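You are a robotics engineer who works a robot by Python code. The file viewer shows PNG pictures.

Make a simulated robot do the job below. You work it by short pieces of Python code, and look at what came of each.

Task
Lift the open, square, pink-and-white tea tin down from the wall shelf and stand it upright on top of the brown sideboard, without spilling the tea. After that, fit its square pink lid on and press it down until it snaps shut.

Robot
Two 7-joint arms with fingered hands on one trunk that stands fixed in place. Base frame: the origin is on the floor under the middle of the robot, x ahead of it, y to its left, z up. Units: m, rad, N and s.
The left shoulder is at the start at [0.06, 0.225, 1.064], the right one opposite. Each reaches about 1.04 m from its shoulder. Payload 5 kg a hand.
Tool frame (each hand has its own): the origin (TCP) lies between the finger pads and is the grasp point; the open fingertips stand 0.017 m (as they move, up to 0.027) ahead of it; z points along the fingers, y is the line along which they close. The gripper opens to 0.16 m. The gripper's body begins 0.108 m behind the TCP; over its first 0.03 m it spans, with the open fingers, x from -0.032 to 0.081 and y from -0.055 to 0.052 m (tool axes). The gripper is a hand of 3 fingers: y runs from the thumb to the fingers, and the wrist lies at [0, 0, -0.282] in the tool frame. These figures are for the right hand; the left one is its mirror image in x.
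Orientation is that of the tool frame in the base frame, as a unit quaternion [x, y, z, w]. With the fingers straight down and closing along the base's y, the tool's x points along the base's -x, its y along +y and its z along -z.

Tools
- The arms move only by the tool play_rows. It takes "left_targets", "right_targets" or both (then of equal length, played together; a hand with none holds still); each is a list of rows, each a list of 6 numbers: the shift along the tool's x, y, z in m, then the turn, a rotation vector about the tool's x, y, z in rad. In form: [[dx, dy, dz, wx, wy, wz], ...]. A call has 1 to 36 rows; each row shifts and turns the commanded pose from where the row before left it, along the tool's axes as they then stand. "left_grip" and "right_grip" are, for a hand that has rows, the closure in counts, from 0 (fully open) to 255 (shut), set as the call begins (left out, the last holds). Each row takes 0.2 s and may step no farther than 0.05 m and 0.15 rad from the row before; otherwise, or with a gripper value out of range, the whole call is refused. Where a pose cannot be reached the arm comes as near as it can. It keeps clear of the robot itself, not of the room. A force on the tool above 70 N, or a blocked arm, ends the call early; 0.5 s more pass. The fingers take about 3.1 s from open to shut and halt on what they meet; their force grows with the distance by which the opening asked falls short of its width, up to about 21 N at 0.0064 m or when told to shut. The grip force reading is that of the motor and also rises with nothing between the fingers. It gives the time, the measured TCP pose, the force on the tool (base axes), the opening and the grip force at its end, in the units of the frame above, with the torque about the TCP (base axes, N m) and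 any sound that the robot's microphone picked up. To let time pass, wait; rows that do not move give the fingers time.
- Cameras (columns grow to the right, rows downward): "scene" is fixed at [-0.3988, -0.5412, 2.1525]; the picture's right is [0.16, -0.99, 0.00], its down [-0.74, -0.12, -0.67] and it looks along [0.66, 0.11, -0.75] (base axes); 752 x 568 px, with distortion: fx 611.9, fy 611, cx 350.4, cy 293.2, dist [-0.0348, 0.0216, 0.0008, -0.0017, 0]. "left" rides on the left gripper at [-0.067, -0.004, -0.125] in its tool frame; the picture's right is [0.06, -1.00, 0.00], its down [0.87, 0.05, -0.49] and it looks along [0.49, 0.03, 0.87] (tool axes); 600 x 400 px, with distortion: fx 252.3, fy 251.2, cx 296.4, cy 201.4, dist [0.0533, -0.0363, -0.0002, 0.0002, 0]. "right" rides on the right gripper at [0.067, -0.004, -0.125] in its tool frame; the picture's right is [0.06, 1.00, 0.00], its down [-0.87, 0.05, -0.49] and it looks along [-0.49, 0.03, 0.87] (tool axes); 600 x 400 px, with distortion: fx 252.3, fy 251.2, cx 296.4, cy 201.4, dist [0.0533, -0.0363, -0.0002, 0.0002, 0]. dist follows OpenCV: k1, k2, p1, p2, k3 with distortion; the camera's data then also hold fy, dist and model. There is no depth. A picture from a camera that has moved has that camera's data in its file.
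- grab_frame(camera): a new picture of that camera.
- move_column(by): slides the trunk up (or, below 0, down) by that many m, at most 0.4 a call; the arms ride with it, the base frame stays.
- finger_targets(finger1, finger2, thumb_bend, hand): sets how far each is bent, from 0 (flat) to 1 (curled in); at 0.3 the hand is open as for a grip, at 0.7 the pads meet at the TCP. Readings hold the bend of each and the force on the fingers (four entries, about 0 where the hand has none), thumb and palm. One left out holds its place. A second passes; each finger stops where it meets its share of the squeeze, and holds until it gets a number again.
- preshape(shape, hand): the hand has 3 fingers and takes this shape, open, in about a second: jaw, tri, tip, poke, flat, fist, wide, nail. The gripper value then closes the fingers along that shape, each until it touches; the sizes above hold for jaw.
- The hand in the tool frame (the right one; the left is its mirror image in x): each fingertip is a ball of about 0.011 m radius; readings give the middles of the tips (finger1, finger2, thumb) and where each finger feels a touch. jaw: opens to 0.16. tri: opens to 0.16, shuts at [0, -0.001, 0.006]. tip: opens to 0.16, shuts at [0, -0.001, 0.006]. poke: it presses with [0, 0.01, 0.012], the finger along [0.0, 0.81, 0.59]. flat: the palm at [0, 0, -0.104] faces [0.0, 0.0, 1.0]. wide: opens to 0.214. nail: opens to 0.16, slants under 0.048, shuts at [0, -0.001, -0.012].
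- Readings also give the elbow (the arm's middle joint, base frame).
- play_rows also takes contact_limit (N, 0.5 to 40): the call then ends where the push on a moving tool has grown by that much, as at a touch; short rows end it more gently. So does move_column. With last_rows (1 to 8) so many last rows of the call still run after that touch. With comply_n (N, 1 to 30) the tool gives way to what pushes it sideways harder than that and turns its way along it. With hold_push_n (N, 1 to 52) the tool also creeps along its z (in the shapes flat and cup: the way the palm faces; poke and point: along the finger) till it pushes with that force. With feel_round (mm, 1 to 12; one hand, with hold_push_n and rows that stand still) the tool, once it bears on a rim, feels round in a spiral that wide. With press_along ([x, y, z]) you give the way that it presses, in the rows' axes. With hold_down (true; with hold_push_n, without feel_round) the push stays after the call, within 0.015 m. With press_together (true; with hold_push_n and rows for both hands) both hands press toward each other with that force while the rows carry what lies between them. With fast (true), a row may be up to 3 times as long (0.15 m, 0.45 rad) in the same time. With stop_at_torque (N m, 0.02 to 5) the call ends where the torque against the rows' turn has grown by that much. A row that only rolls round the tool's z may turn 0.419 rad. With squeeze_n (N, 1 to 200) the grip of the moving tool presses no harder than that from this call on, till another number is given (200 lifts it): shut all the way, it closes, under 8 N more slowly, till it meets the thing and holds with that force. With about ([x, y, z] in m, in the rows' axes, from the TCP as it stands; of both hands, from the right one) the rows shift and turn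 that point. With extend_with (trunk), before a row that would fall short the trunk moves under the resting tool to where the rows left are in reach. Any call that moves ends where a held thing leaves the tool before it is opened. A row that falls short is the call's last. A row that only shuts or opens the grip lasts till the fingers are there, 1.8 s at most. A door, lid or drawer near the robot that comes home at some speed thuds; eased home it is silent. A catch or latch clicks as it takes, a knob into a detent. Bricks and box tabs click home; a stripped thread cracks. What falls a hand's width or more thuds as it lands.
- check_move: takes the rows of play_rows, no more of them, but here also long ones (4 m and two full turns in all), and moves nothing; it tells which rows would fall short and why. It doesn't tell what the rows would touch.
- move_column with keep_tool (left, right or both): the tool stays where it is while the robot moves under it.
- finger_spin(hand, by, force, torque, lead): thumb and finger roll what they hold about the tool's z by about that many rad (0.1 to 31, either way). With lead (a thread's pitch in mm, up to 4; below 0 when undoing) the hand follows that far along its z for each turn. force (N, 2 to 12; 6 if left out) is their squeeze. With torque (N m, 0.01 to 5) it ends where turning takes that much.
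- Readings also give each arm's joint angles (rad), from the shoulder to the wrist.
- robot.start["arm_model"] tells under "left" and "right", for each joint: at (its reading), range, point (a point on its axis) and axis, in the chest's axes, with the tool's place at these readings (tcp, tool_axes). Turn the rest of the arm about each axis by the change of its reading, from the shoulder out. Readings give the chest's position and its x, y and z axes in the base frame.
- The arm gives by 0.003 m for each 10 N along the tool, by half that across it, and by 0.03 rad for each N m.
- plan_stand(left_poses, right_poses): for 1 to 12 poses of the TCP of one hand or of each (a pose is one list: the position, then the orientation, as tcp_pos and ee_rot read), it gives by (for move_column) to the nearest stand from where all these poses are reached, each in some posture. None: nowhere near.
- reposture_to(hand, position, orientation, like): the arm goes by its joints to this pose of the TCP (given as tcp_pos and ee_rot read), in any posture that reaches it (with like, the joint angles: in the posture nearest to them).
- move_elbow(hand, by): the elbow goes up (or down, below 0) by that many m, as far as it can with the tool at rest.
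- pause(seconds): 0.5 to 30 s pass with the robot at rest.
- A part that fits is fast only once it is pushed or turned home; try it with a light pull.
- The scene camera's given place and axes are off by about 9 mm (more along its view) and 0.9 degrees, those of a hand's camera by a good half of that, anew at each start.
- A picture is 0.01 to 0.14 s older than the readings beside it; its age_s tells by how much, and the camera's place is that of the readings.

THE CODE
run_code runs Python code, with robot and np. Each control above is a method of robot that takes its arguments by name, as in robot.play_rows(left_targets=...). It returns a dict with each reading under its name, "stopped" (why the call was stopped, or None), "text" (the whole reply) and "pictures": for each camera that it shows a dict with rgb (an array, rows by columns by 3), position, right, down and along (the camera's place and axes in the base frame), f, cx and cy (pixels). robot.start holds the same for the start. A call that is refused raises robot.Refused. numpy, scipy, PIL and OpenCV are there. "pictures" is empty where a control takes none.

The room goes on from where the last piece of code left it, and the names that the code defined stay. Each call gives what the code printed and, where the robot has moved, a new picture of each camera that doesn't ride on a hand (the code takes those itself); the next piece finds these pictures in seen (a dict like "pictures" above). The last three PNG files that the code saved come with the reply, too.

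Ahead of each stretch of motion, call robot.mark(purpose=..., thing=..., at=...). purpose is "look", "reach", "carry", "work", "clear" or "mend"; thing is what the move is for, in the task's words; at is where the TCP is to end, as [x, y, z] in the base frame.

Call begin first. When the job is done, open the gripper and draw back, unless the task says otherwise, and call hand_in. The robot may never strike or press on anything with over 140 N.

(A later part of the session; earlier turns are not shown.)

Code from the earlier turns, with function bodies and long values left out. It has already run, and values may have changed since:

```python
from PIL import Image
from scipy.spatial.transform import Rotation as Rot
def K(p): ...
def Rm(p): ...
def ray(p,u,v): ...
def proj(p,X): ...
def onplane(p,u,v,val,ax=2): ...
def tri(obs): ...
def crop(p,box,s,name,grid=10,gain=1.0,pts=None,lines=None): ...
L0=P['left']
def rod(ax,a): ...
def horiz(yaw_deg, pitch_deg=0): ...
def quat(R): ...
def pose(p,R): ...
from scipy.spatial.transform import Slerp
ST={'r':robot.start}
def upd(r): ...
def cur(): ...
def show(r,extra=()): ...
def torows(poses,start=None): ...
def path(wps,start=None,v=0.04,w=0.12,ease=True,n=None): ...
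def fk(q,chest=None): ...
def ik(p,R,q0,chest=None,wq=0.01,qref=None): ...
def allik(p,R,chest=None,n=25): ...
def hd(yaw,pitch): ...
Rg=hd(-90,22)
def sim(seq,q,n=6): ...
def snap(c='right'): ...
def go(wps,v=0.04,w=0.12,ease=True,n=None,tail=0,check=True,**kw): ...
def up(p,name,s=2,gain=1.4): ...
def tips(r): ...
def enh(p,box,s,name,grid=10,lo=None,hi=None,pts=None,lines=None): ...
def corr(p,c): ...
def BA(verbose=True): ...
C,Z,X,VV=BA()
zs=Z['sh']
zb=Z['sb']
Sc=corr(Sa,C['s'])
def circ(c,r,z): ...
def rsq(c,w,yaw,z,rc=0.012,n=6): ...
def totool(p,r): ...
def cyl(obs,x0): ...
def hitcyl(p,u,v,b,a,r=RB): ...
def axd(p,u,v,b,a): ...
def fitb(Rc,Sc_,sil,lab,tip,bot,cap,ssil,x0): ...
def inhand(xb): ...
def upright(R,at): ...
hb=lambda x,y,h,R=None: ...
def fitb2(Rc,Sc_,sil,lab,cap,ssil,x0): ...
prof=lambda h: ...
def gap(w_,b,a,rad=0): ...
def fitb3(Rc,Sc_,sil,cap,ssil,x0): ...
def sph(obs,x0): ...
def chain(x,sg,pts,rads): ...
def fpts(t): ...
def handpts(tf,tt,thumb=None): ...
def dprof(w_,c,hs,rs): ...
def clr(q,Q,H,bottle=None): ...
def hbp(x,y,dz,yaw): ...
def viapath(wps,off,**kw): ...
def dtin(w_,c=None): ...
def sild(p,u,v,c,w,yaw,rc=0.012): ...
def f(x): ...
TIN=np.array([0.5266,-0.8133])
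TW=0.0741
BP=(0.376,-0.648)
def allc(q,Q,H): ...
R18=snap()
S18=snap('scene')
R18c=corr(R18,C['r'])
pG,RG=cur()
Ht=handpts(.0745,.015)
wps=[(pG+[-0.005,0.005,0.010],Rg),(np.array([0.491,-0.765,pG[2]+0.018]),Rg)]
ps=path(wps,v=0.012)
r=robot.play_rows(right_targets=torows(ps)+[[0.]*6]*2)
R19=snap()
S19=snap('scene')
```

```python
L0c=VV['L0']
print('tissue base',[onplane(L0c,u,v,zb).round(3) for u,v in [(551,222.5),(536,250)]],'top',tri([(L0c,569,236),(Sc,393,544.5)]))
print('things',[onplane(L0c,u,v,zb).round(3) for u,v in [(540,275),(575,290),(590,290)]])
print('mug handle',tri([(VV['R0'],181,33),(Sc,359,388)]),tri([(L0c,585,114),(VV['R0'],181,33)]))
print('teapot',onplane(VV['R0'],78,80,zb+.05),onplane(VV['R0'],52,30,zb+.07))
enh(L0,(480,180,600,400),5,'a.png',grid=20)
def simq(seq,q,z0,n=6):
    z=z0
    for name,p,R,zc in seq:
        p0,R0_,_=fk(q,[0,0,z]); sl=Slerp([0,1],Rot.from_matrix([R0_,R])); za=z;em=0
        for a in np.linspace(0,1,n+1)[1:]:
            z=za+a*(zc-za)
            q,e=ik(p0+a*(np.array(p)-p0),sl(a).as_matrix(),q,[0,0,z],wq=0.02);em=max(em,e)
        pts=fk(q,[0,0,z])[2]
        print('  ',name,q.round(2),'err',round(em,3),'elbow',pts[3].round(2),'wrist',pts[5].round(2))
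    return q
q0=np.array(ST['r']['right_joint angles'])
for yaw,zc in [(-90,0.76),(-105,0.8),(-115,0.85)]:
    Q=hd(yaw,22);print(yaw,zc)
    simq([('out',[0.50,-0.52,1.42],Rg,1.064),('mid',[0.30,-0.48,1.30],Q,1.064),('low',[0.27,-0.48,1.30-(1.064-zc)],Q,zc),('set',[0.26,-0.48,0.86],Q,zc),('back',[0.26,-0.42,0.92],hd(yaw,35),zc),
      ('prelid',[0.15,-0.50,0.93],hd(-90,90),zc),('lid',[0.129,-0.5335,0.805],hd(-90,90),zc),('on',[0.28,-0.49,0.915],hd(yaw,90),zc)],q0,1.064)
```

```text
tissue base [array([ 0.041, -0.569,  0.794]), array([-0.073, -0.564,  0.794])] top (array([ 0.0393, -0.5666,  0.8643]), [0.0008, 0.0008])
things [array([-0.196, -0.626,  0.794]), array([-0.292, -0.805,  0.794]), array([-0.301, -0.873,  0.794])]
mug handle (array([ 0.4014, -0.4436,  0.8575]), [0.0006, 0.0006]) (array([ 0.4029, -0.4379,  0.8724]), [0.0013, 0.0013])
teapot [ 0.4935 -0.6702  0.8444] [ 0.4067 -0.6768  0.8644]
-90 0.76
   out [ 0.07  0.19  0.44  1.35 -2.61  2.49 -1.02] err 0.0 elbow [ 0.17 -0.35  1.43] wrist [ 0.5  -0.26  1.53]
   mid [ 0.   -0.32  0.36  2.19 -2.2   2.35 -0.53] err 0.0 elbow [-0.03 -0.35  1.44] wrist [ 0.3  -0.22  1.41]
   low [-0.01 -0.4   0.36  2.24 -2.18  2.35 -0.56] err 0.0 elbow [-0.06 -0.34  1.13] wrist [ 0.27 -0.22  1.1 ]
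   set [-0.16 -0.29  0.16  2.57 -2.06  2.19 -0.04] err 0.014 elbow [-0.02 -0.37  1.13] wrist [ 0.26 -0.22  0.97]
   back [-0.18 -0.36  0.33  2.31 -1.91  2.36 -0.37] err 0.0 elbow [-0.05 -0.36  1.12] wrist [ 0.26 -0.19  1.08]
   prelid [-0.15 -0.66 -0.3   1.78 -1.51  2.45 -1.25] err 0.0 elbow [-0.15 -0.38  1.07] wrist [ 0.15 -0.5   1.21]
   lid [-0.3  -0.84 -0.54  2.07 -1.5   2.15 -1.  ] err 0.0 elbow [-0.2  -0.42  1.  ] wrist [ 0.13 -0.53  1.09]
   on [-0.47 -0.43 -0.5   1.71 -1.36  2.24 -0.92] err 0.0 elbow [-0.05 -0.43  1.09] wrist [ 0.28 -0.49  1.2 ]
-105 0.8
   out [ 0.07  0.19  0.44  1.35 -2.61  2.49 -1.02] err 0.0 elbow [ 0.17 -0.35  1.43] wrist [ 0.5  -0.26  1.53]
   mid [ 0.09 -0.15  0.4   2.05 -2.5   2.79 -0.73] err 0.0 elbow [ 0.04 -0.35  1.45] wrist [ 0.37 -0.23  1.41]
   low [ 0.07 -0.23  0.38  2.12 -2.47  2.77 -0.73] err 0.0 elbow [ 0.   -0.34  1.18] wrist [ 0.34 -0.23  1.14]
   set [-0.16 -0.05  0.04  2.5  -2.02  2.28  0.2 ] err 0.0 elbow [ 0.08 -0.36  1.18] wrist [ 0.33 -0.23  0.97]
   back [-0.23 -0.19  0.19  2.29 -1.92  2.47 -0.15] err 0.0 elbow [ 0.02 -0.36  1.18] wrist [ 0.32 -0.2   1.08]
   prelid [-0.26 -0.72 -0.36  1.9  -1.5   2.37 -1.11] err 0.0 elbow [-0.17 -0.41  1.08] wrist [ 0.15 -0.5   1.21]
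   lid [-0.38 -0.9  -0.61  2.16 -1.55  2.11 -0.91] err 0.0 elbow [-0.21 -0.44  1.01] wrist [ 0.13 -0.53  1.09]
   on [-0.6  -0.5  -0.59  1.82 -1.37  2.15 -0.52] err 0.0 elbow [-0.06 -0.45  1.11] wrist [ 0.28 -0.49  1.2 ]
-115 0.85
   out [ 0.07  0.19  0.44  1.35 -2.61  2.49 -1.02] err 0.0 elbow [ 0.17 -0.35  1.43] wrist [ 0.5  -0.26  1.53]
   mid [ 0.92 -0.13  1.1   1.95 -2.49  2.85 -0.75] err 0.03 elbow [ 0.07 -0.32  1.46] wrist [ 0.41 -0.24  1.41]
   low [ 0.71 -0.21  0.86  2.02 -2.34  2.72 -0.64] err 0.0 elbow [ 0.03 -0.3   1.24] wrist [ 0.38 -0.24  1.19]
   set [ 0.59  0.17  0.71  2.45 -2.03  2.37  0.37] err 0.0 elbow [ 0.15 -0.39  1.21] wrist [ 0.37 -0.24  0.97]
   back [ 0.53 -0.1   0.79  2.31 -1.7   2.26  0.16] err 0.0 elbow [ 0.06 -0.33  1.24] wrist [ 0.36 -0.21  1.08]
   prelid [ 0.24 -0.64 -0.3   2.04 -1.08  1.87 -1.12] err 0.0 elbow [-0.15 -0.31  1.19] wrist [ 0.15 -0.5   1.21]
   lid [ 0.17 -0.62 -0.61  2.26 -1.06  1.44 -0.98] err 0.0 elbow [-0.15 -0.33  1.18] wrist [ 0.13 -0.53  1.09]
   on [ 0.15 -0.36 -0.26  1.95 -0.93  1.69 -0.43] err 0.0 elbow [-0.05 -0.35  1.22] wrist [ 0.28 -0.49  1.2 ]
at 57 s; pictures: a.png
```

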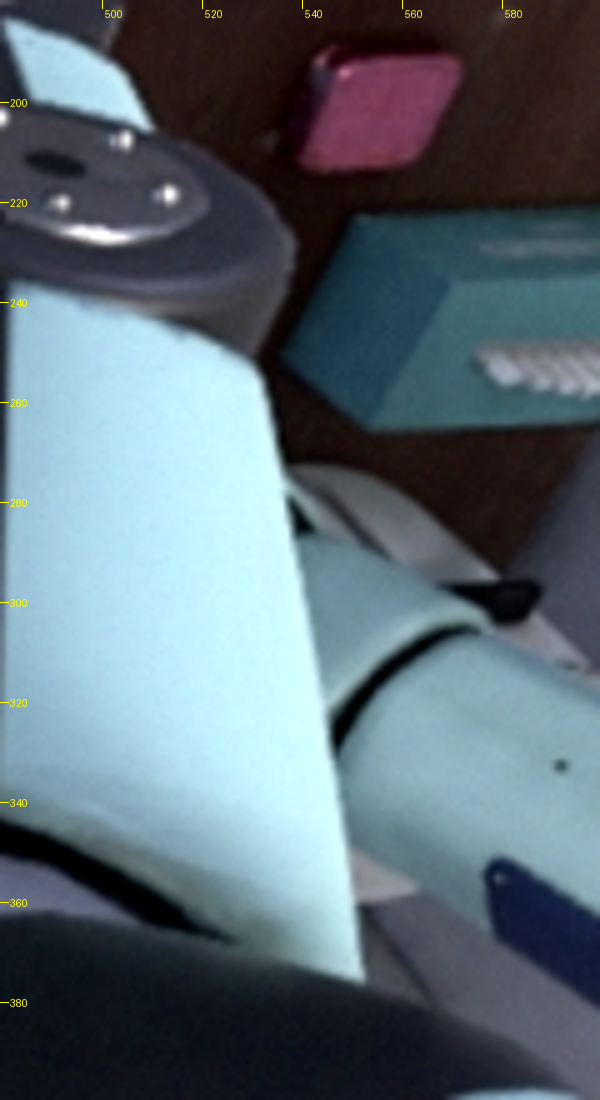

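```python
for z in [0.85,0.9]: print('chest edge',onplane(Sc,262,462,z),onplane(Sc,240,560,z))
print('handles',tri([(Sc,326.5,362.5),(VV['R0'],254.5,108.5)]),tri([(Sc,312,445),(L0c,474,126)]))
z1=pG[2]+0.018
wps=[(np.array([0.494,-0.72,z1]),Rg),(np.array([0.503,-0.68,z1]),Rg),(np.array([0.50,-0.585,z1]),Rg),(np.array([0.46,-0.51,1.385]),Rg),(np.array([0.33,-0.475,1.27]),Rg)]
ps=path(wps,v=0.022)
tinp=np.array([[x,y,z,0] for x in [-0.007,0.067] for y in [-0.045,0.032] for z in [-0.066,-0.03,0,0.05]])
for q,Q in ps:
    w_=q+tinp[:,:3];print(q.round(3),clr(q,Q,Ht,BP),'tin-shelf',round(1000*np.hypot(np.maximum(w_[:,1]+.6105,0),np.maximum(w_[:,2]-zs,0)).min()))
rows=torows(ps);print(len(rows),robot.check_move(right_targets=rows)['text'])
```

```text
chest edge [ 0.18   -0.2568  0.85  ] [-0.034  -0.2651  0.85  ]
chest edge [ 0.1578 -0.2677  0.9   ] [-0.048  -0.2757  0.9   ]
handles (array([ 0.5477, -0.3325,  0.7293]), [0.0018, 0.0018]) (array([ 0.3326, -0.3313,  0.6555]), [0.0019, 0.0019])
[ 0.489 -0.758  1.41 ] {'salt': 77, 'pep': 176, 'flask': 14, 'shelf': 49, 'wall': 72, 'bottle': 24} tin-shelf 16
[ 0.491 -0.743  1.411] {'salt': 78, 'pep': 177, 'flask': 13, 'shelf': 50, 'wall': 87, 'bottle': 23} tin-shelf 17
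[ 0.494 -0.722  1.412] {'salt': 84, 'pep': 181, 'flask': 12, 'shelf': 55, 'wall': 108, 'bottle': 20} tin-shelf 17
[ 0.499 -0.701  1.412] {'salt': 95, 'pep': 190, 'flask': 11, 'shelf': 56, 'wall': 129, 'bottle': 21} tin-shelf 17
[ 0.503 -0.68   1.412] {'salt': 107, 'pep': 199, 'flask': 17, 'shelf': 56, 'wall': 150, 'bottle': 26} tin-shelf 17
[ 0.503 -0.659  1.412] {'salt': 118, 'pep': 206, 'flask': 32, 'shelf': 56, 'wall': 171, 'bottle': 33} tin-shelf 17
[ 0.502 -0.637  1.412] {'salt': 130, 'pep': 215, 'flask': 49, 'shelf': 56, 'wall': 193, 'bottle': 44} tin-shelf 17
[ 0.502 -0.616  1.412] {'salt': 141, 'pep': 224, 'flask': 68, 'shelf': 56, 'wall': 214, 'bottle': 56} tin-shelf 17
[ 0.501 -0.594  1.412] {'salt': 153, 'pep': 235, 'flask': 88, 'shelf': 58, 'wall': 236, 'bottle': 68} tin-shelf 17
[ 0.498 -0.573  1.411] {'salt': 165, 'pep': 244, 'flask': 108, 'shelf': 65, 'wall': 257, 'bottle': 79} tin-shelf 16
[ 0.491 -0.553  1.407] {'salt': 174, 'pep': 248, 'flask': 129, 'shelf': 74, 'wall': 277, 'bottle': 89} tin-shelf 18
[ 0.482 -0.535  1.4  ] {'salt': 180, 'pep': 250, 'flask': 150, 'shelf': 83, 'wall': 295, 'bottle': 97} tin-shelf 31
[ 0.47  -0.519  1.392] {'salt': 184, 'pep': 251, 'flask': 169, 'shelf': 92, 'wall': 311, 'bottle': 103} tin-shelf 47
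[ 0.455 -0.507  1.382] {'salt': 186, 'pep': 248, 'flask': 186, 'shelf': 99, 'wall': 323, 'bottle': 106} tin-shelf 58
[ 0.44  -0.499  1.369] {'salt': 186, 'pep': 244, 'flask': 200, 'shelf': 102, 'wall': 331, 'bottle': 108} tin-shelf 67
[ 0.424 -0.492  1.356] {'salt': 185, 'pep': 238, 'flask': 214, 'shelf': 103, 'wall': 338, 'bottle': 110} tin-shelf 74
[ 0.408 -0.486  1.343] {'salt': 185, 'pep': 232, 'flask': 227, 'shelf': 105, 'wall': 343, 'bottle': 113} tin-shelf 79
[ 0.393 -0.482  1.328] {'salt': 185, 'pep': 226, 'flask': 239, 'shelf': 107, 'wall': 348, 'bottle': 116} tin-shelf 83
[ 0.377 -0.479  1.314] {'salt': 186, 'pep': 221, 'flask': 251, 'shelf': 109, 'wall': 351, 'bottle': 121} tin-shelf 87
[ 0.361 -0.477  1.3  ] {'salt': 188, 'pep': 216, 'flask': 263, 'shelf': 112, 'wall': 353, 'bottle': 128} tin-shelf 89
[ 0.346 -0.475  1.285] {'salt': 191, 'pep': 213, 'flask': 275, 'shelf': 113, 'wall': 354, 'bottle': 127} tin-shelf 90
[ 0.335 -0.475  1.275] {'salt': 194, 'pep': 212, 'flask': 284, 'shelf': 114, 'wall': 355, 'bottle': 128} tin-shelf 90
[ 0.33  -0.475  1.27 ] {'salt': 196, 'pep': 211, 'flask': 288, 'shelf': 115, 'wall': 355, 'bottle': 128} tin-shelf 91
23 every row is in reach
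right fingertips at the last pose, as now bent (base frame): [[0.407, -0.476, 1.255], [0.407, -0.487, 1.283], [0.316, -0.479, 1.27]]
at 57 s; pictures: scene
```

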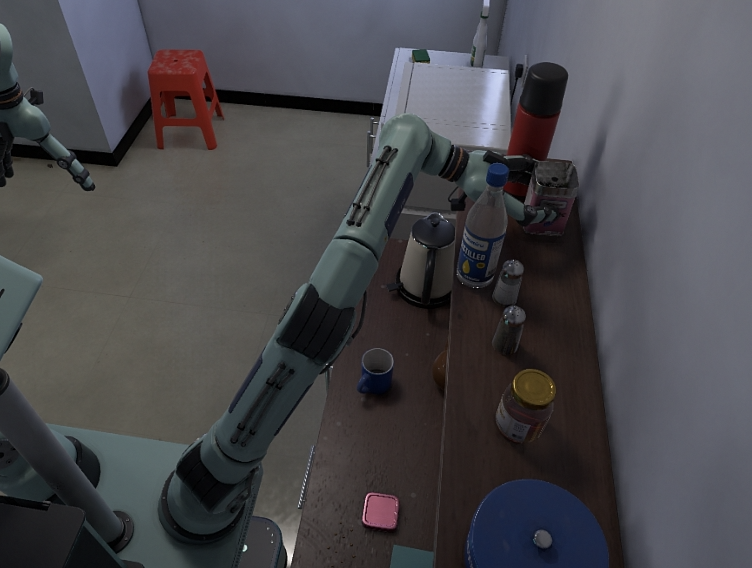

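```python
robot.mark(purpose='carry',thing='tea tin',at=[0.26,-0.475,0.86])
r=robot.play_rows(right_targets=rows);show(r,['right_fingertips','right_bend'])
R20=snap();S20=snap('scene')
Image.fromarray(np.hstack([R19['rgb'],R20['rgb']])).save('a.png')
crop(S20,(330,200,470,400),5,'c.png',gain=1.6)
```

```text
stopped None
t 62.5
right_tcp_pos [0.3332, -0.4714, 1.273]
right_ee_rot [0.587, 0.585, -0.397, 0.394]
right_wrist_force [-0.1, 0.4, -1.6]
right_moment [0.04, 0.07, 0.0]
right_gripper_width 0.077
right_grip_force 14.6
right_finger forces [6.9, 7.8, 0.0, 0.1, 14.7, 0.0]
right_joint angles [0.133, -0.216, 0.463, 2.189, -2.143, 2.283, -0.386]
right_elbow [0.0112, -0.3408, 1.4488]
chest position [-0.0, 0.0005, 1.0637]
right_fingertips [[0.0149, 0.0749, 0.0067], [-0.0153, 0.0741, 0.0071], [-0.0003, -0.0162, 0.0051]]
right_bend [0.38, 0.38, 0.69]
  + right_touch [[0.0157, 0.0661, 0.007], [-0.0151, 0.0667, 0.0063], [-0.0001, -0.0069, 0.0051]]
  + right joints allow a turn about the tool's z of [3.491, -2.618]
at 62 s; pictures: scene, a.png, c.png
```

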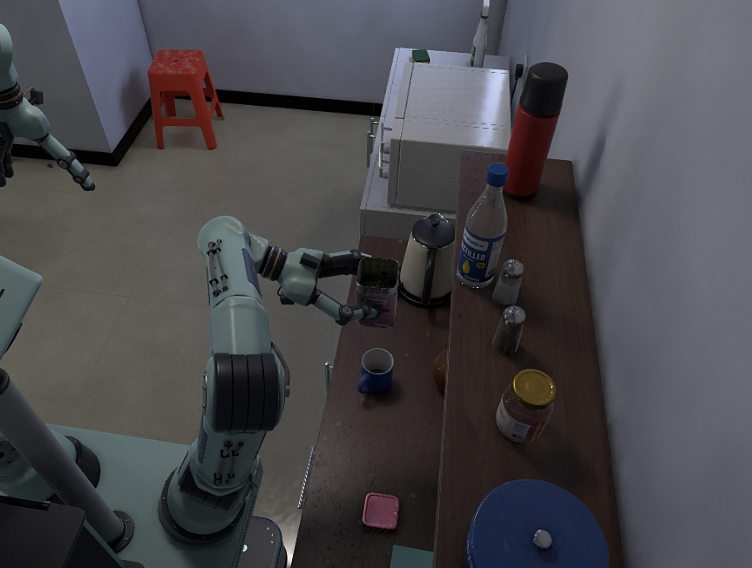

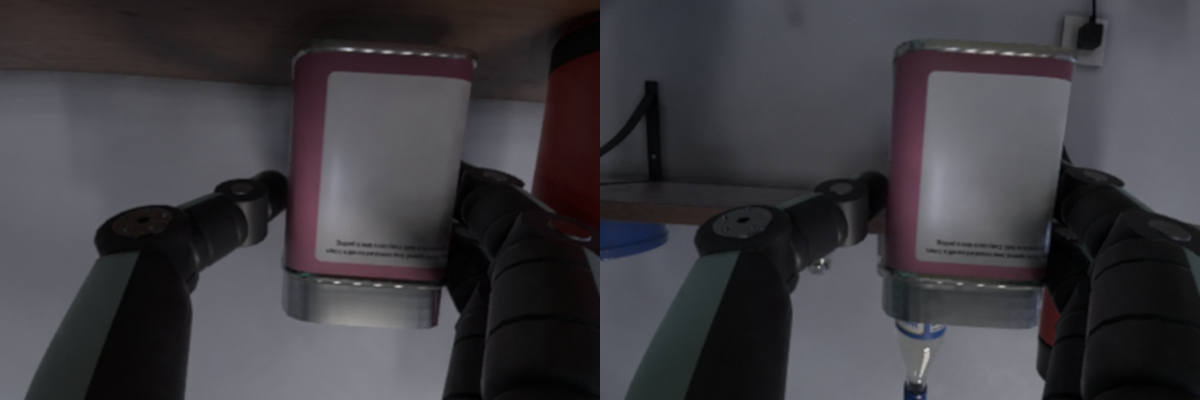

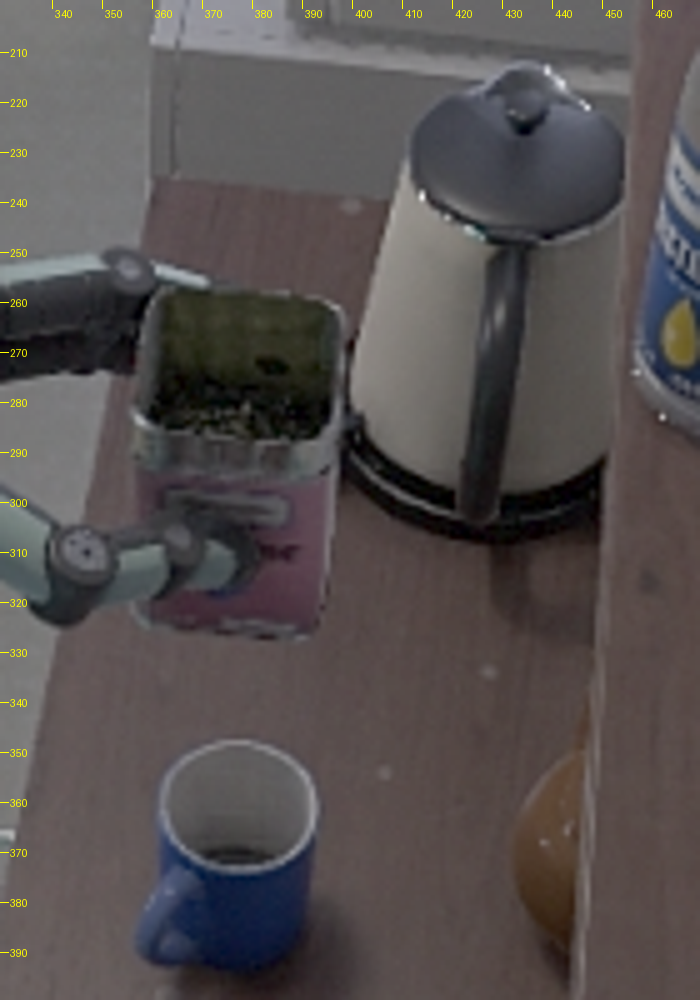

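```python
r=robot.move_column(by=-0.30);show(r,['right_fingertips'])
hT=pG[2]-zs
Qs=hd(-98,22)
PS=np.array([0.262,-0.478,zb+hT])
ps=path([(np.array([0.285,-0.476,0.93]),hd(-95,22)),(PS+[0,0,0.014],Qs)],v=0.02)
rows=torows(ps);print(hT,len(rows),robot.check_move(right_targets=rows+torows([(PS-[0,0,0.008],Qs)],start=ps[-1]))['text'])
qq=np.array(ST['r']['right_joint angles'])
for q,Q in ps[1::2]+[(PS,Qs)]:
    qq,e=ik(q,Q,qq,wq=0.02);print(qq.round(2),fk(qq)[2][3].round(2))
R21=snap();crop(R21,(0,0,600,400),2,'a.png',grid=20,gain=1.7)
```

```text
stopped None
t 66.7
right_tcp_pos [0.334, -0.4732, 0.9732]
right_ee_rot [0.587, 0.585, -0.397, 0.394]
right_wrist_force [-0.6, 0.4, -2.1]
right_moment [0.0, 0.07, 0.02]
right_gripper_width 0.077
right_grip_force 14.5
right_finger forces [6.9, 7.7, 0.0, 0.0, 14.7, 0.0]
right_joint angles [0.131, -0.218, 0.459, 2.187, -2.143, 2.281, -0.386]
right_elbow [0.0111, -0.3381, 1.1493]
chest position [0.0011, 0.0001, 0.7635]
right_fingertips [[0.0149, 0.0749, 0.0067], [-0.0153, 0.0741, 0.0071], [-0.0003, -0.0162, 0.0051]]
  + right_touch [[0.0148, 0.067, 0.007], [-0.0148, 0.0673, 0.0066], [0.0002, -0.0073, 0.0054]]
0.06533639469875174 9 every row is in reach
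right fingertips at the last pose, as now bent (base frame): [[0.335, -0.489, 0.834], [0.334, -0.5, 0.861], [0.245, -0.48, 0.848]]
[ 0.13 -0.24  0.45  2.23 -2.13  2.29 -0.36] [ 0.   -0.34  1.15]
[ 0.12 -0.26  0.42  2.32 -2.1   2.29 -0.28] [-0.01 -0.34  1.14]
[ 0.1  -0.26  0.39  2.41 -2.07  2.28 -0.17] [-0.   -0.34  1.14]
[ 0.09 -0.23  0.36  2.47 -2.04  2.25 -0.05] [ 0.01 -0.34  1.15]
[ 0.08 -0.2   0.34  2.51 -2.02  2.22  0.04] [ 0.02 -0.35  1.15]
at 67 s; pictures: scene, a.png
```

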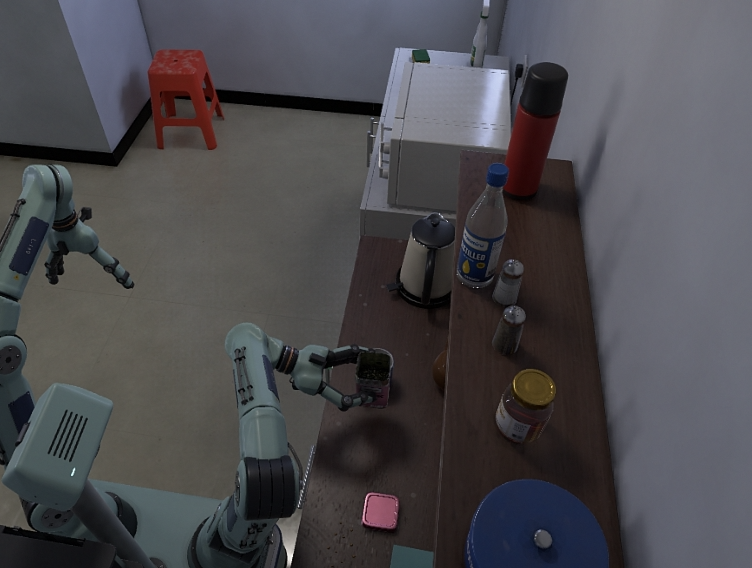

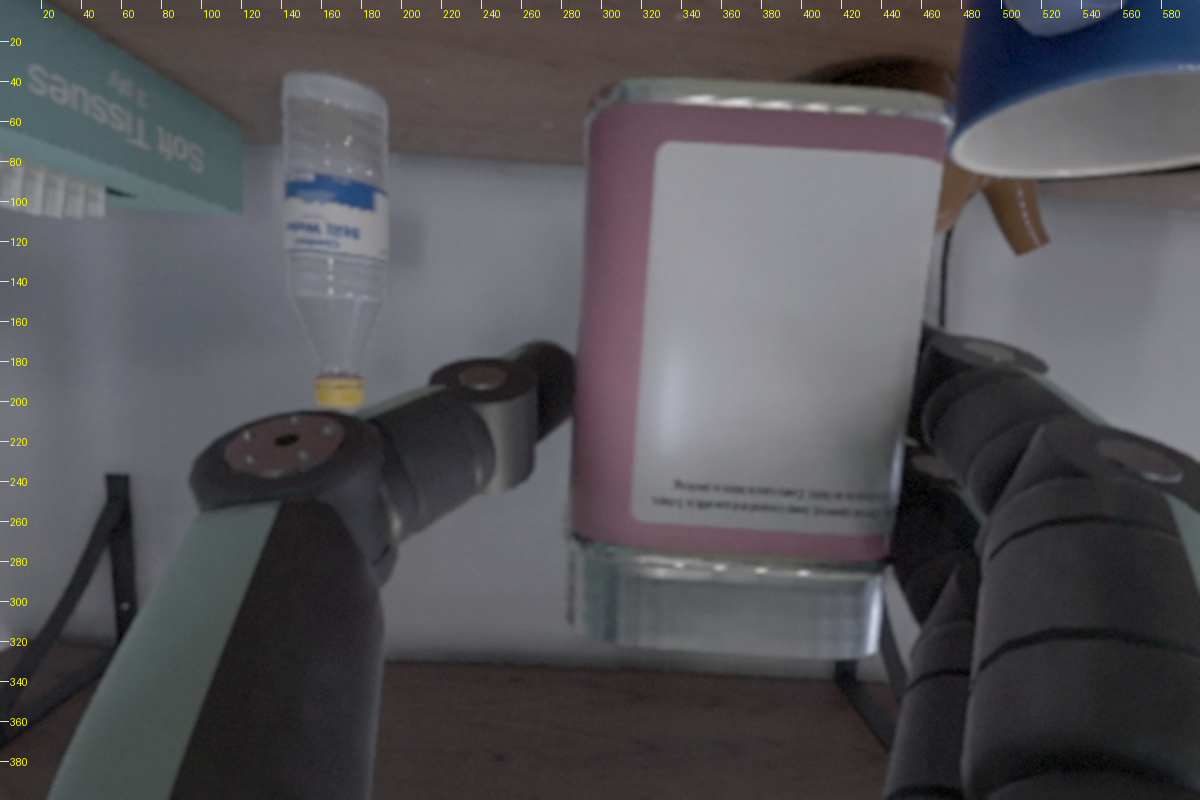

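```python
r=robot.play_rows(right_targets=rows);upd(r);print(r['stopped'],r['right_tcp_pos'],r['right_wrist_force'])
r=go([(PS-[0,0,0.008],Qs)],n=10,ease=False,contact_limit=3);show(r,['right_fingertips'])
r22=r;R22=snap();S22=snap('scene')
crop(R22,(0,0,600,400),2,'a.png',grid=20,gain=1.7)
crop(S22,(300,340,450,540),5,'c.png',gain=1.6)
```

```text
None [0.2629, -0.4774, 0.8731] [-1.0, 0.2, -2.7]
stopped stopped in row 6 (right hand): the force on the tool changed by as much as was asked; the commanded pose now lies on the row's line, as far along as the tool got
t 70.4
right_tcp_pos [0.2609, -0.4778, 0.8634]
right_ee_rot [0.628, 0.543, -0.421, 0.366]
right_wrist_force [-0.2, 0.3, -1.4]
right_moment [0.05, 0.09, 0.01]
right_gripper_width 0.077
right_grip_force 15.2
right_finger forces [7.3, 7.5, 0.1, 0.0, 15.2, 0.0]
right_joint angles [0.093, -0.201, 0.353, 2.501, -2.019, 2.227, 0.03]
right_elbow [0.0192, -0.3456, 1.147]
chest position [0.0011, 0.0001, 0.7634]
right_fingertips [[0.0149, 0.0749, 0.0067], [-0.0153, 0.0741, 0.0071], [-0.0003, -0.0162, 0.0051]]
  + right_touch [[0.0152, 0.0674, 0.0067], [-0.0151, 0.067, 0.0066], [-0.0005, -0.0075, 0.0047]]
  + right joints allow a turn about the tool's z of [2.967, -2.967]
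  + stopped in row 6 (right hand) the force on the tool changed by as much as was asked; the commanded pose now lies on the row's line, as far along as the tool got
at 70 s; pictures: scene, a.png, c.png
```

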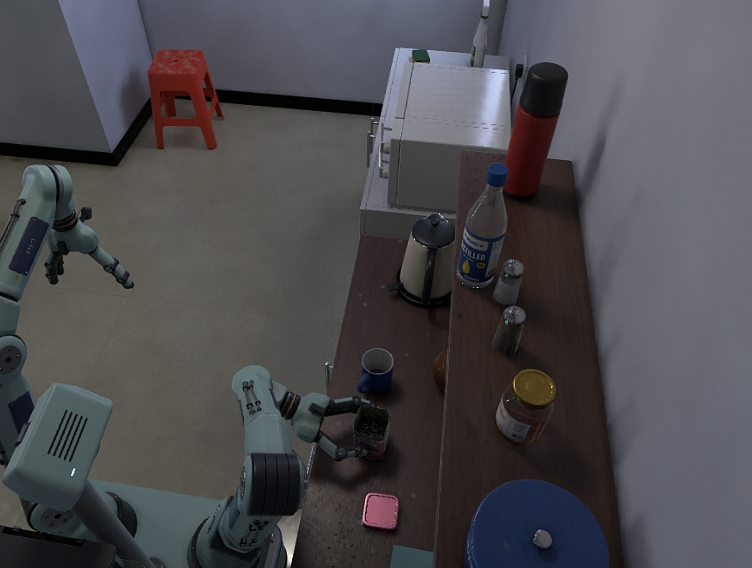

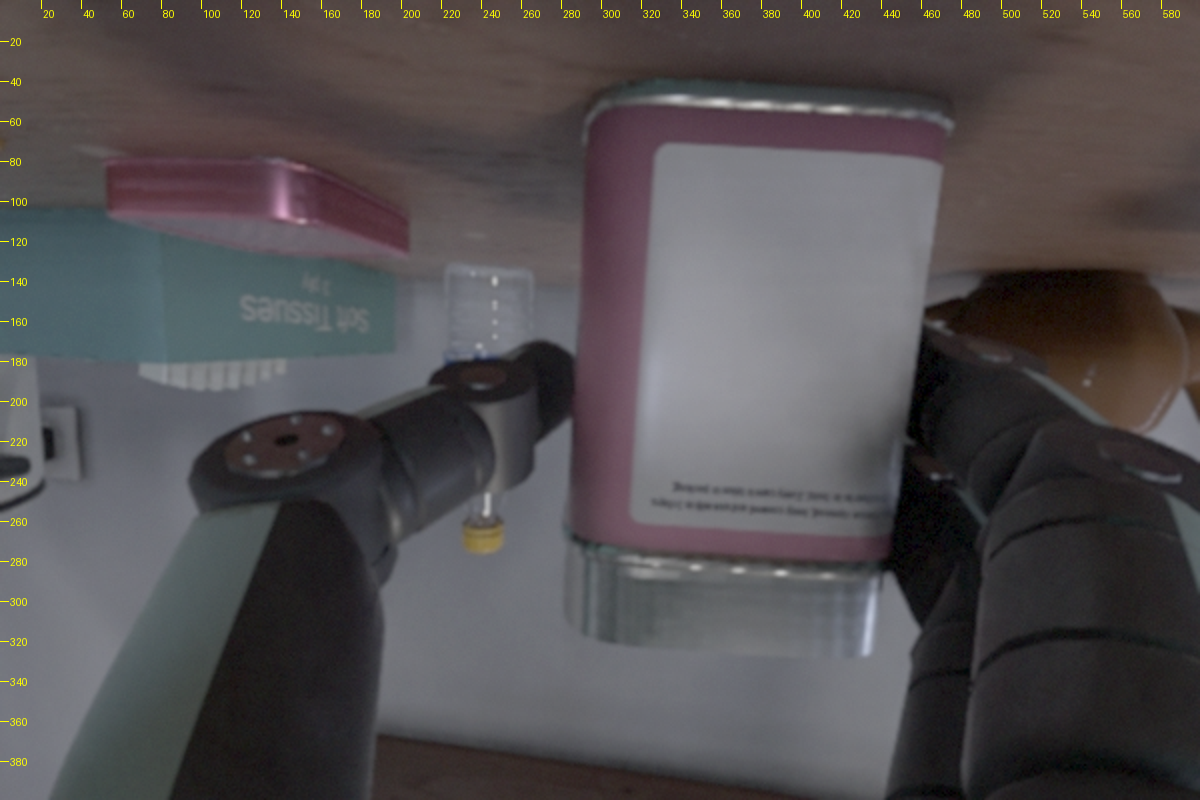

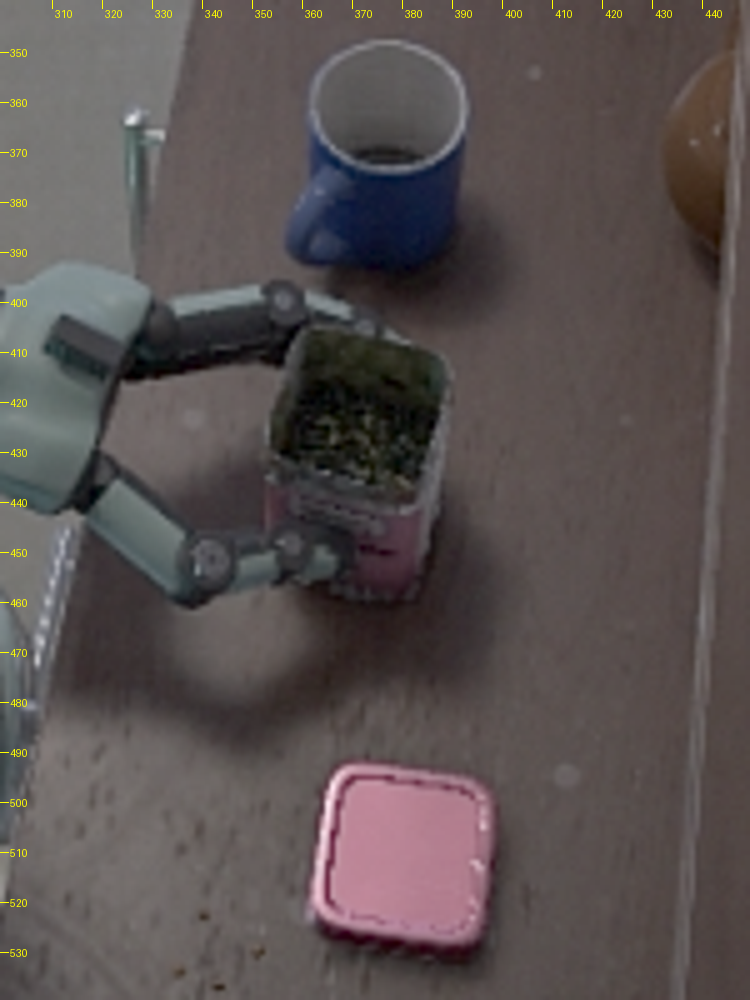

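```python
p,R=cur()
r=robot.play_rows(right_targets=torows([(p-[0,0,0.001],R)])+[[0.]*6]*2);upd(r);print(r['right_tcp_pos'],r['right_mean force'])
robot.mark(purpose='clear',thing='tea tin',at=(p+[0,0,0.12]).tolist())
r=robot.finger_targets(finger1=0.3,finger2=0.3,thumb_bend=0.52,hand='right');show(r,['right_fingertips','right_bend'])
r23=r;R23=snap();S23=snap('scene')
crop(R23,(0,0,600,400),2,'a.png',grid=20,gain=1.7)
```

```text
[0.2611, -0.4778, 0.8629] [-0.1, -0.8, 3.23]
stopped None
t 72.4
right_tcp_pos [0.2625, -0.4781, 0.862]
right_ee_rot [0.628, 0.542, -0.421, 0.367]
right_wrist_force [-0.1, -0.4, -0.4]
right_moment [-0.01, 0.02, -0.02]
right_gripper_width 0.1203
right_grip_force 0.0
right_finger forces [0.0, 0.0, 0.0, 0.1, 0.0, 0.2]
right_joint angles [0.091, -0.199, 0.353, 2.505, -2.019, 2.225, 0.038]
right_elbow [0.0184, -0.3461, 1.1461]
chest position [0.0011, 0.0002, 0.7634]
right_fingertips [[0.0147, 0.0865, 0.007], [-0.0152, 0.0871, 0.0079], [-0.0002, -0.049, 0.005]]
right_bend [0.32, 0.32, 0.51]
  + left_mean force [-0.41, 0.26, -0.16]
  + right_mean force [0.07, -0.39, 0.84]
at 72 s; pictures: scene, a.png
```

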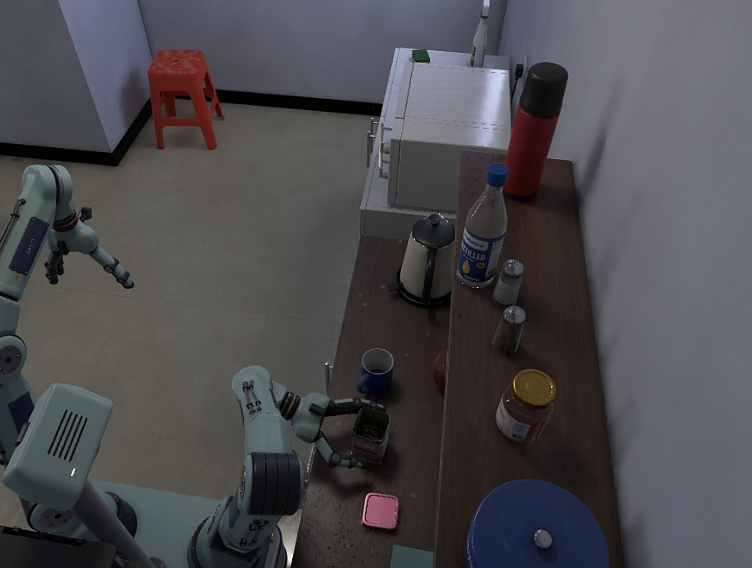

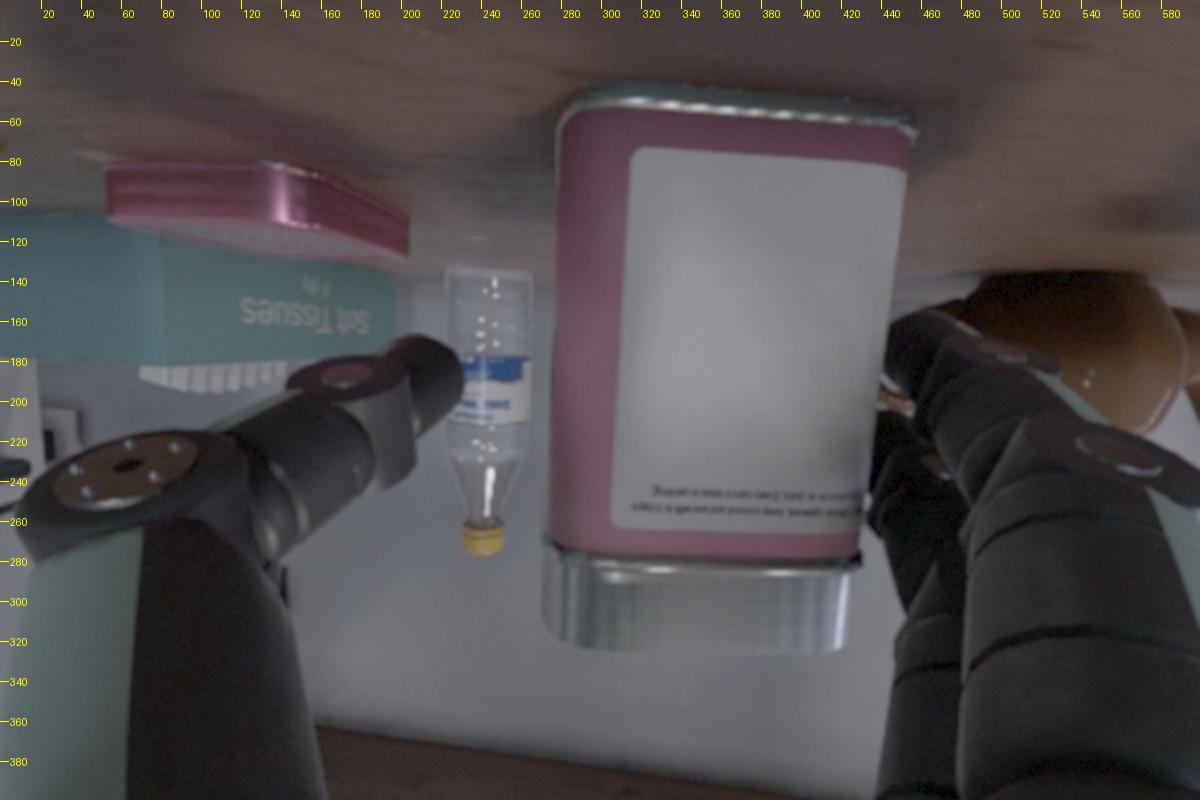

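```python
zb=0.7975
r=robot.move_column(by=0.115);show(r,['right_fingertips'])
r24=r;R24=snap();S24=snap('scene')
Rd=hd(-91,90)
PV=np.array([0.175,-0.522,0.95])
ps=path([(np.array([0.225,-0.495,0.978]),hd(-95,55)),(PV,Rd)],v=0.03,w=0.11)
rows=torows(ps);print(len(rows),robot.check_move(right_targets=rows+torows([([0.129,-0.5335,0.815],Rd),([0.15,-0.52,0.95],Rd),([0.285,-0.487,0.945],hd(-98,90)),([0.285,-0.487,0.90],hd(-98,90))],start=ps[-1]))['text'])
qq=np.array(ST['r']['right_joint angles'])
for q,Q in ps[1::2]+[ps[-1],([0.15,-0.53,0.88],Rd),([0.129,-0.5335,0.815],Rd),([0.15,-0.52,0.95],Rd),([0.285,-0.487,0.945],hd(-98,90))]:
    qq,e=ik(np.array(q),Q,qq,wq=0.02);pts=fk(qq)[2];H=handpts(.075,.075);print(qq.round(2),pts[3].round(2),pts[5].round(2),'low',((np.array(q)+H[:,:3]@Q.T)[:,2]-H[:,3]).min().round(3))
crop(R24,(0,0,600,400),2,'a.png',grid=20,gain=1.7)
```

```text
stopped None
t 74.3
right_tcp_pos [0.2609, -0.4781, 0.9773]
right_ee_rot [0.627, 0.543, -0.421, 0.368]
right_wrist_force [-0.4, 0.7, -0.2]
right_moment [0.02, -0.01, 0.03]
right_gripper_width 0.1195
right_grip_force 0.1
right_finger forces [0.0, 0.0, 0.0, 0.0, 0.1, 0.1]
right_joint angles [0.091, -0.199, 0.351, 2.505, -2.019, 2.225, 0.037]
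right_elbow [0.0191, -0.346, 1.2616]
chest position [0.0006, 0.0009, 0.8787]
right_fingertips [[0.0144, 0.09, 0.0063], [-0.0152, 0.0908, 0.0057], [0.0002, -0.0438, 0.0035]]
13 every row is in reach
right fingertips at the last pose, as now bent (base frame): [[0.376, -0.484, 0.893], [0.373, -0.514, 0.893], [0.242, -0.48, 0.897]]
[ 0.06 -0.29  0.29  2.47 -1.91  2.11 -0.02] [-0.02 -0.35  1.26] [ 0.29 -0.23  1.11] low 0.951
[-0.01 -0.43  0.16  2.39 -1.74  1.98 -0.17] [-0.07 -0.35  1.24] [ 0.27 -0.27  1.16] low 0.952
[-0.05 -0.53  0.02  2.29 -1.59  1.92 -0.36] [-0.11 -0.36  1.22] [ 0.24 -0.32  1.2 ] low 0.953
[-0.07 -0.6  -0.12  2.19 -1.46  1.91 -0.56] [-0.13 -0.36  1.2 ] [ 0.22 -0.38  1.23] low 0.952
[-0.1  -0.63 -0.29  2.09 -1.35  1.93 -0.76] [-0.15 -0.37  1.19] [ 0.2  -0.45  1.24] low 0.944
[-0.13 -0.65 -0.44  2.01 -1.28  1.97 -0.93] [-0.15 -0.38  1.19] [ 0.18 -0.51  1.23] low 0.935
[-0.13 -0.65 -0.48  2.   -1.27  1.98 -0.97] [-0.15 -0.38  1.18] [ 0.18 -0.52  1.23] low 0.933
[-0.16 -0.73 -0.61  2.16 -1.29  1.81 -0.88] [-0.18 -0.39  1.16] [ 0.15 -0.53  1.16] low 0.863
[-0.18 -0.79 -0.75  2.29 -1.34  1.66 -0.8 ] [-0.2  -0.4   1.14] [ 0.13 -0.53  1.1 ] low 0.798
[-0.11 -0.7  -0.46  2.02 -1.3   2.02 -1.01] [-0.17 -0.38  1.17] [ 0.15 -0.52  1.23] low 0.933
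[-0.23 -0.41 -0.48  1.95 -1.09  1.8  -0.62] [-0.06 -0.4   1.22] [ 0.28 -0.49  1.23] low 0.928
at 74 s; pictures: scene, a.png
```

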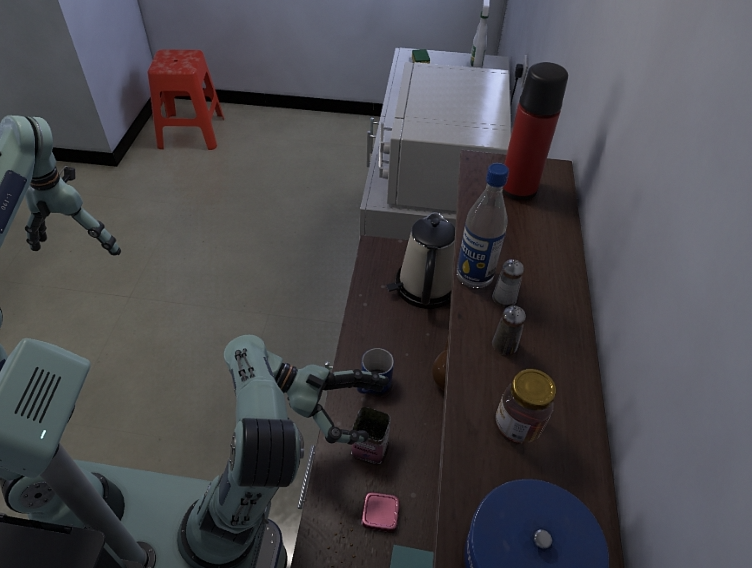

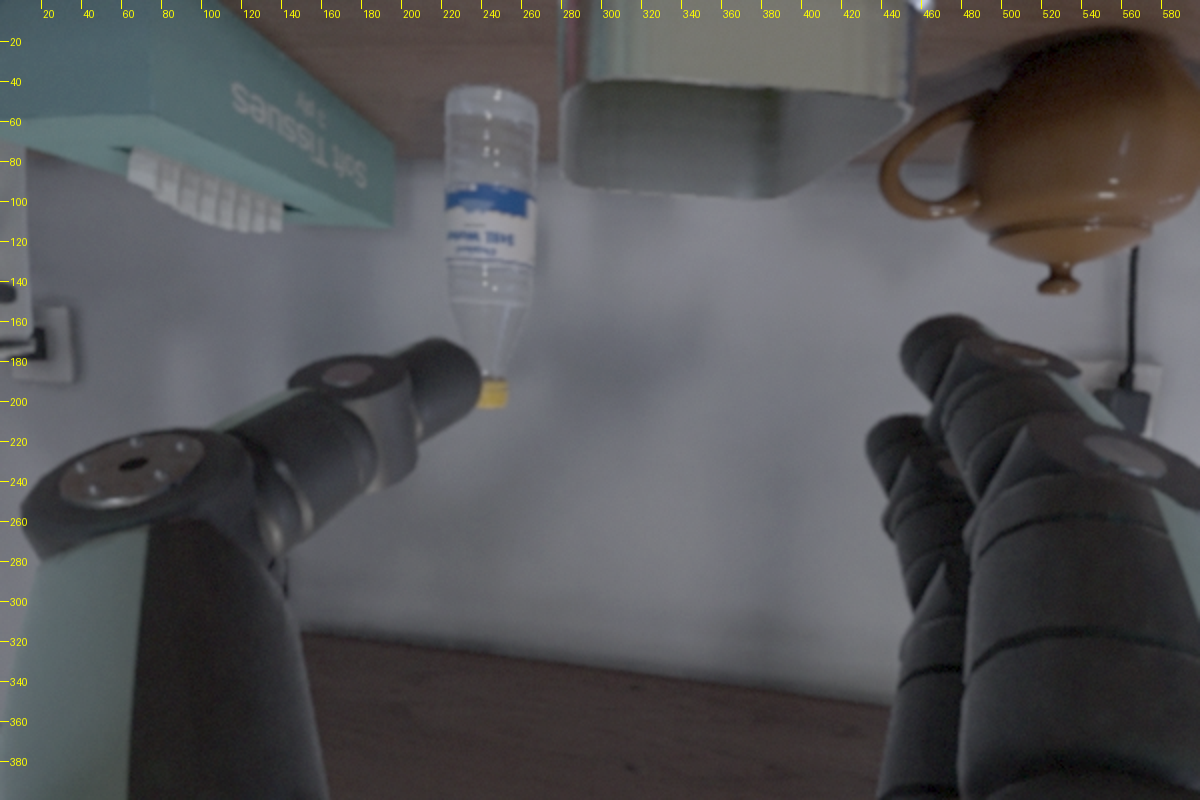

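```python
def avg(c,n=6):
    s=[snap(c) for i in range(n)];o=dict(s[-1]);o['rgb']=np.mean([a['rgb'] for a in s],0);return o
S24=avg('scene');R24=avg('right')
robot.mark(purpose='reach',thing='pink lid',at=[0.129,-0.5335,0.816])
r=robot.play_rows(right_targets=rows,right_grip=85);show(r,['right_fingertips','right_bend'])
r25=r;R25=avg('right');S25=avg('scene')
crop(R25,(0,0,600,400),2,'a.png',grid=20,gain=1.5)
crop(R25,(180,30,500,190),4,'b.png',gain=1.5)
crop(S24,(340,395,410,535),8,'c.png',gain=1.6)
```

```text
stopped None
t 77.3
right_tcp_pos [0.1757, -0.5227, 0.9505]
right_ee_rot [0.714, 0.7, 0.001, -0.001]
right_wrist_force [0.2, 0.4, -0.2]
right_moment [0.02, -0.01, 0.01]
right_gripper_width 0.1049
right_grip_force 0.1
right_finger forces [0.0, 0.0, 0.1, 0.0, 0.0, 0.0]
right_joint angles [-0.054, -0.62, -0.452, 1.998, -1.208, 1.929, -0.99]
right_elbow [-0.1429, -0.3698, 1.1969]
chest position [-0.0001, 0.0009, 0.88]
right_fingertips [[0.0149, 0.0638, 0.0074], [-0.0146, 0.0641, 0.007], [-0.0008, -0.0649, 0.0047]]
right_bend [0.43, 0.43, 0.45]
  + right joints allow a turn about the tool's z of [5.236, -2.094]
at 77 s; pictures: scene, a.png, b.png, c.png
```

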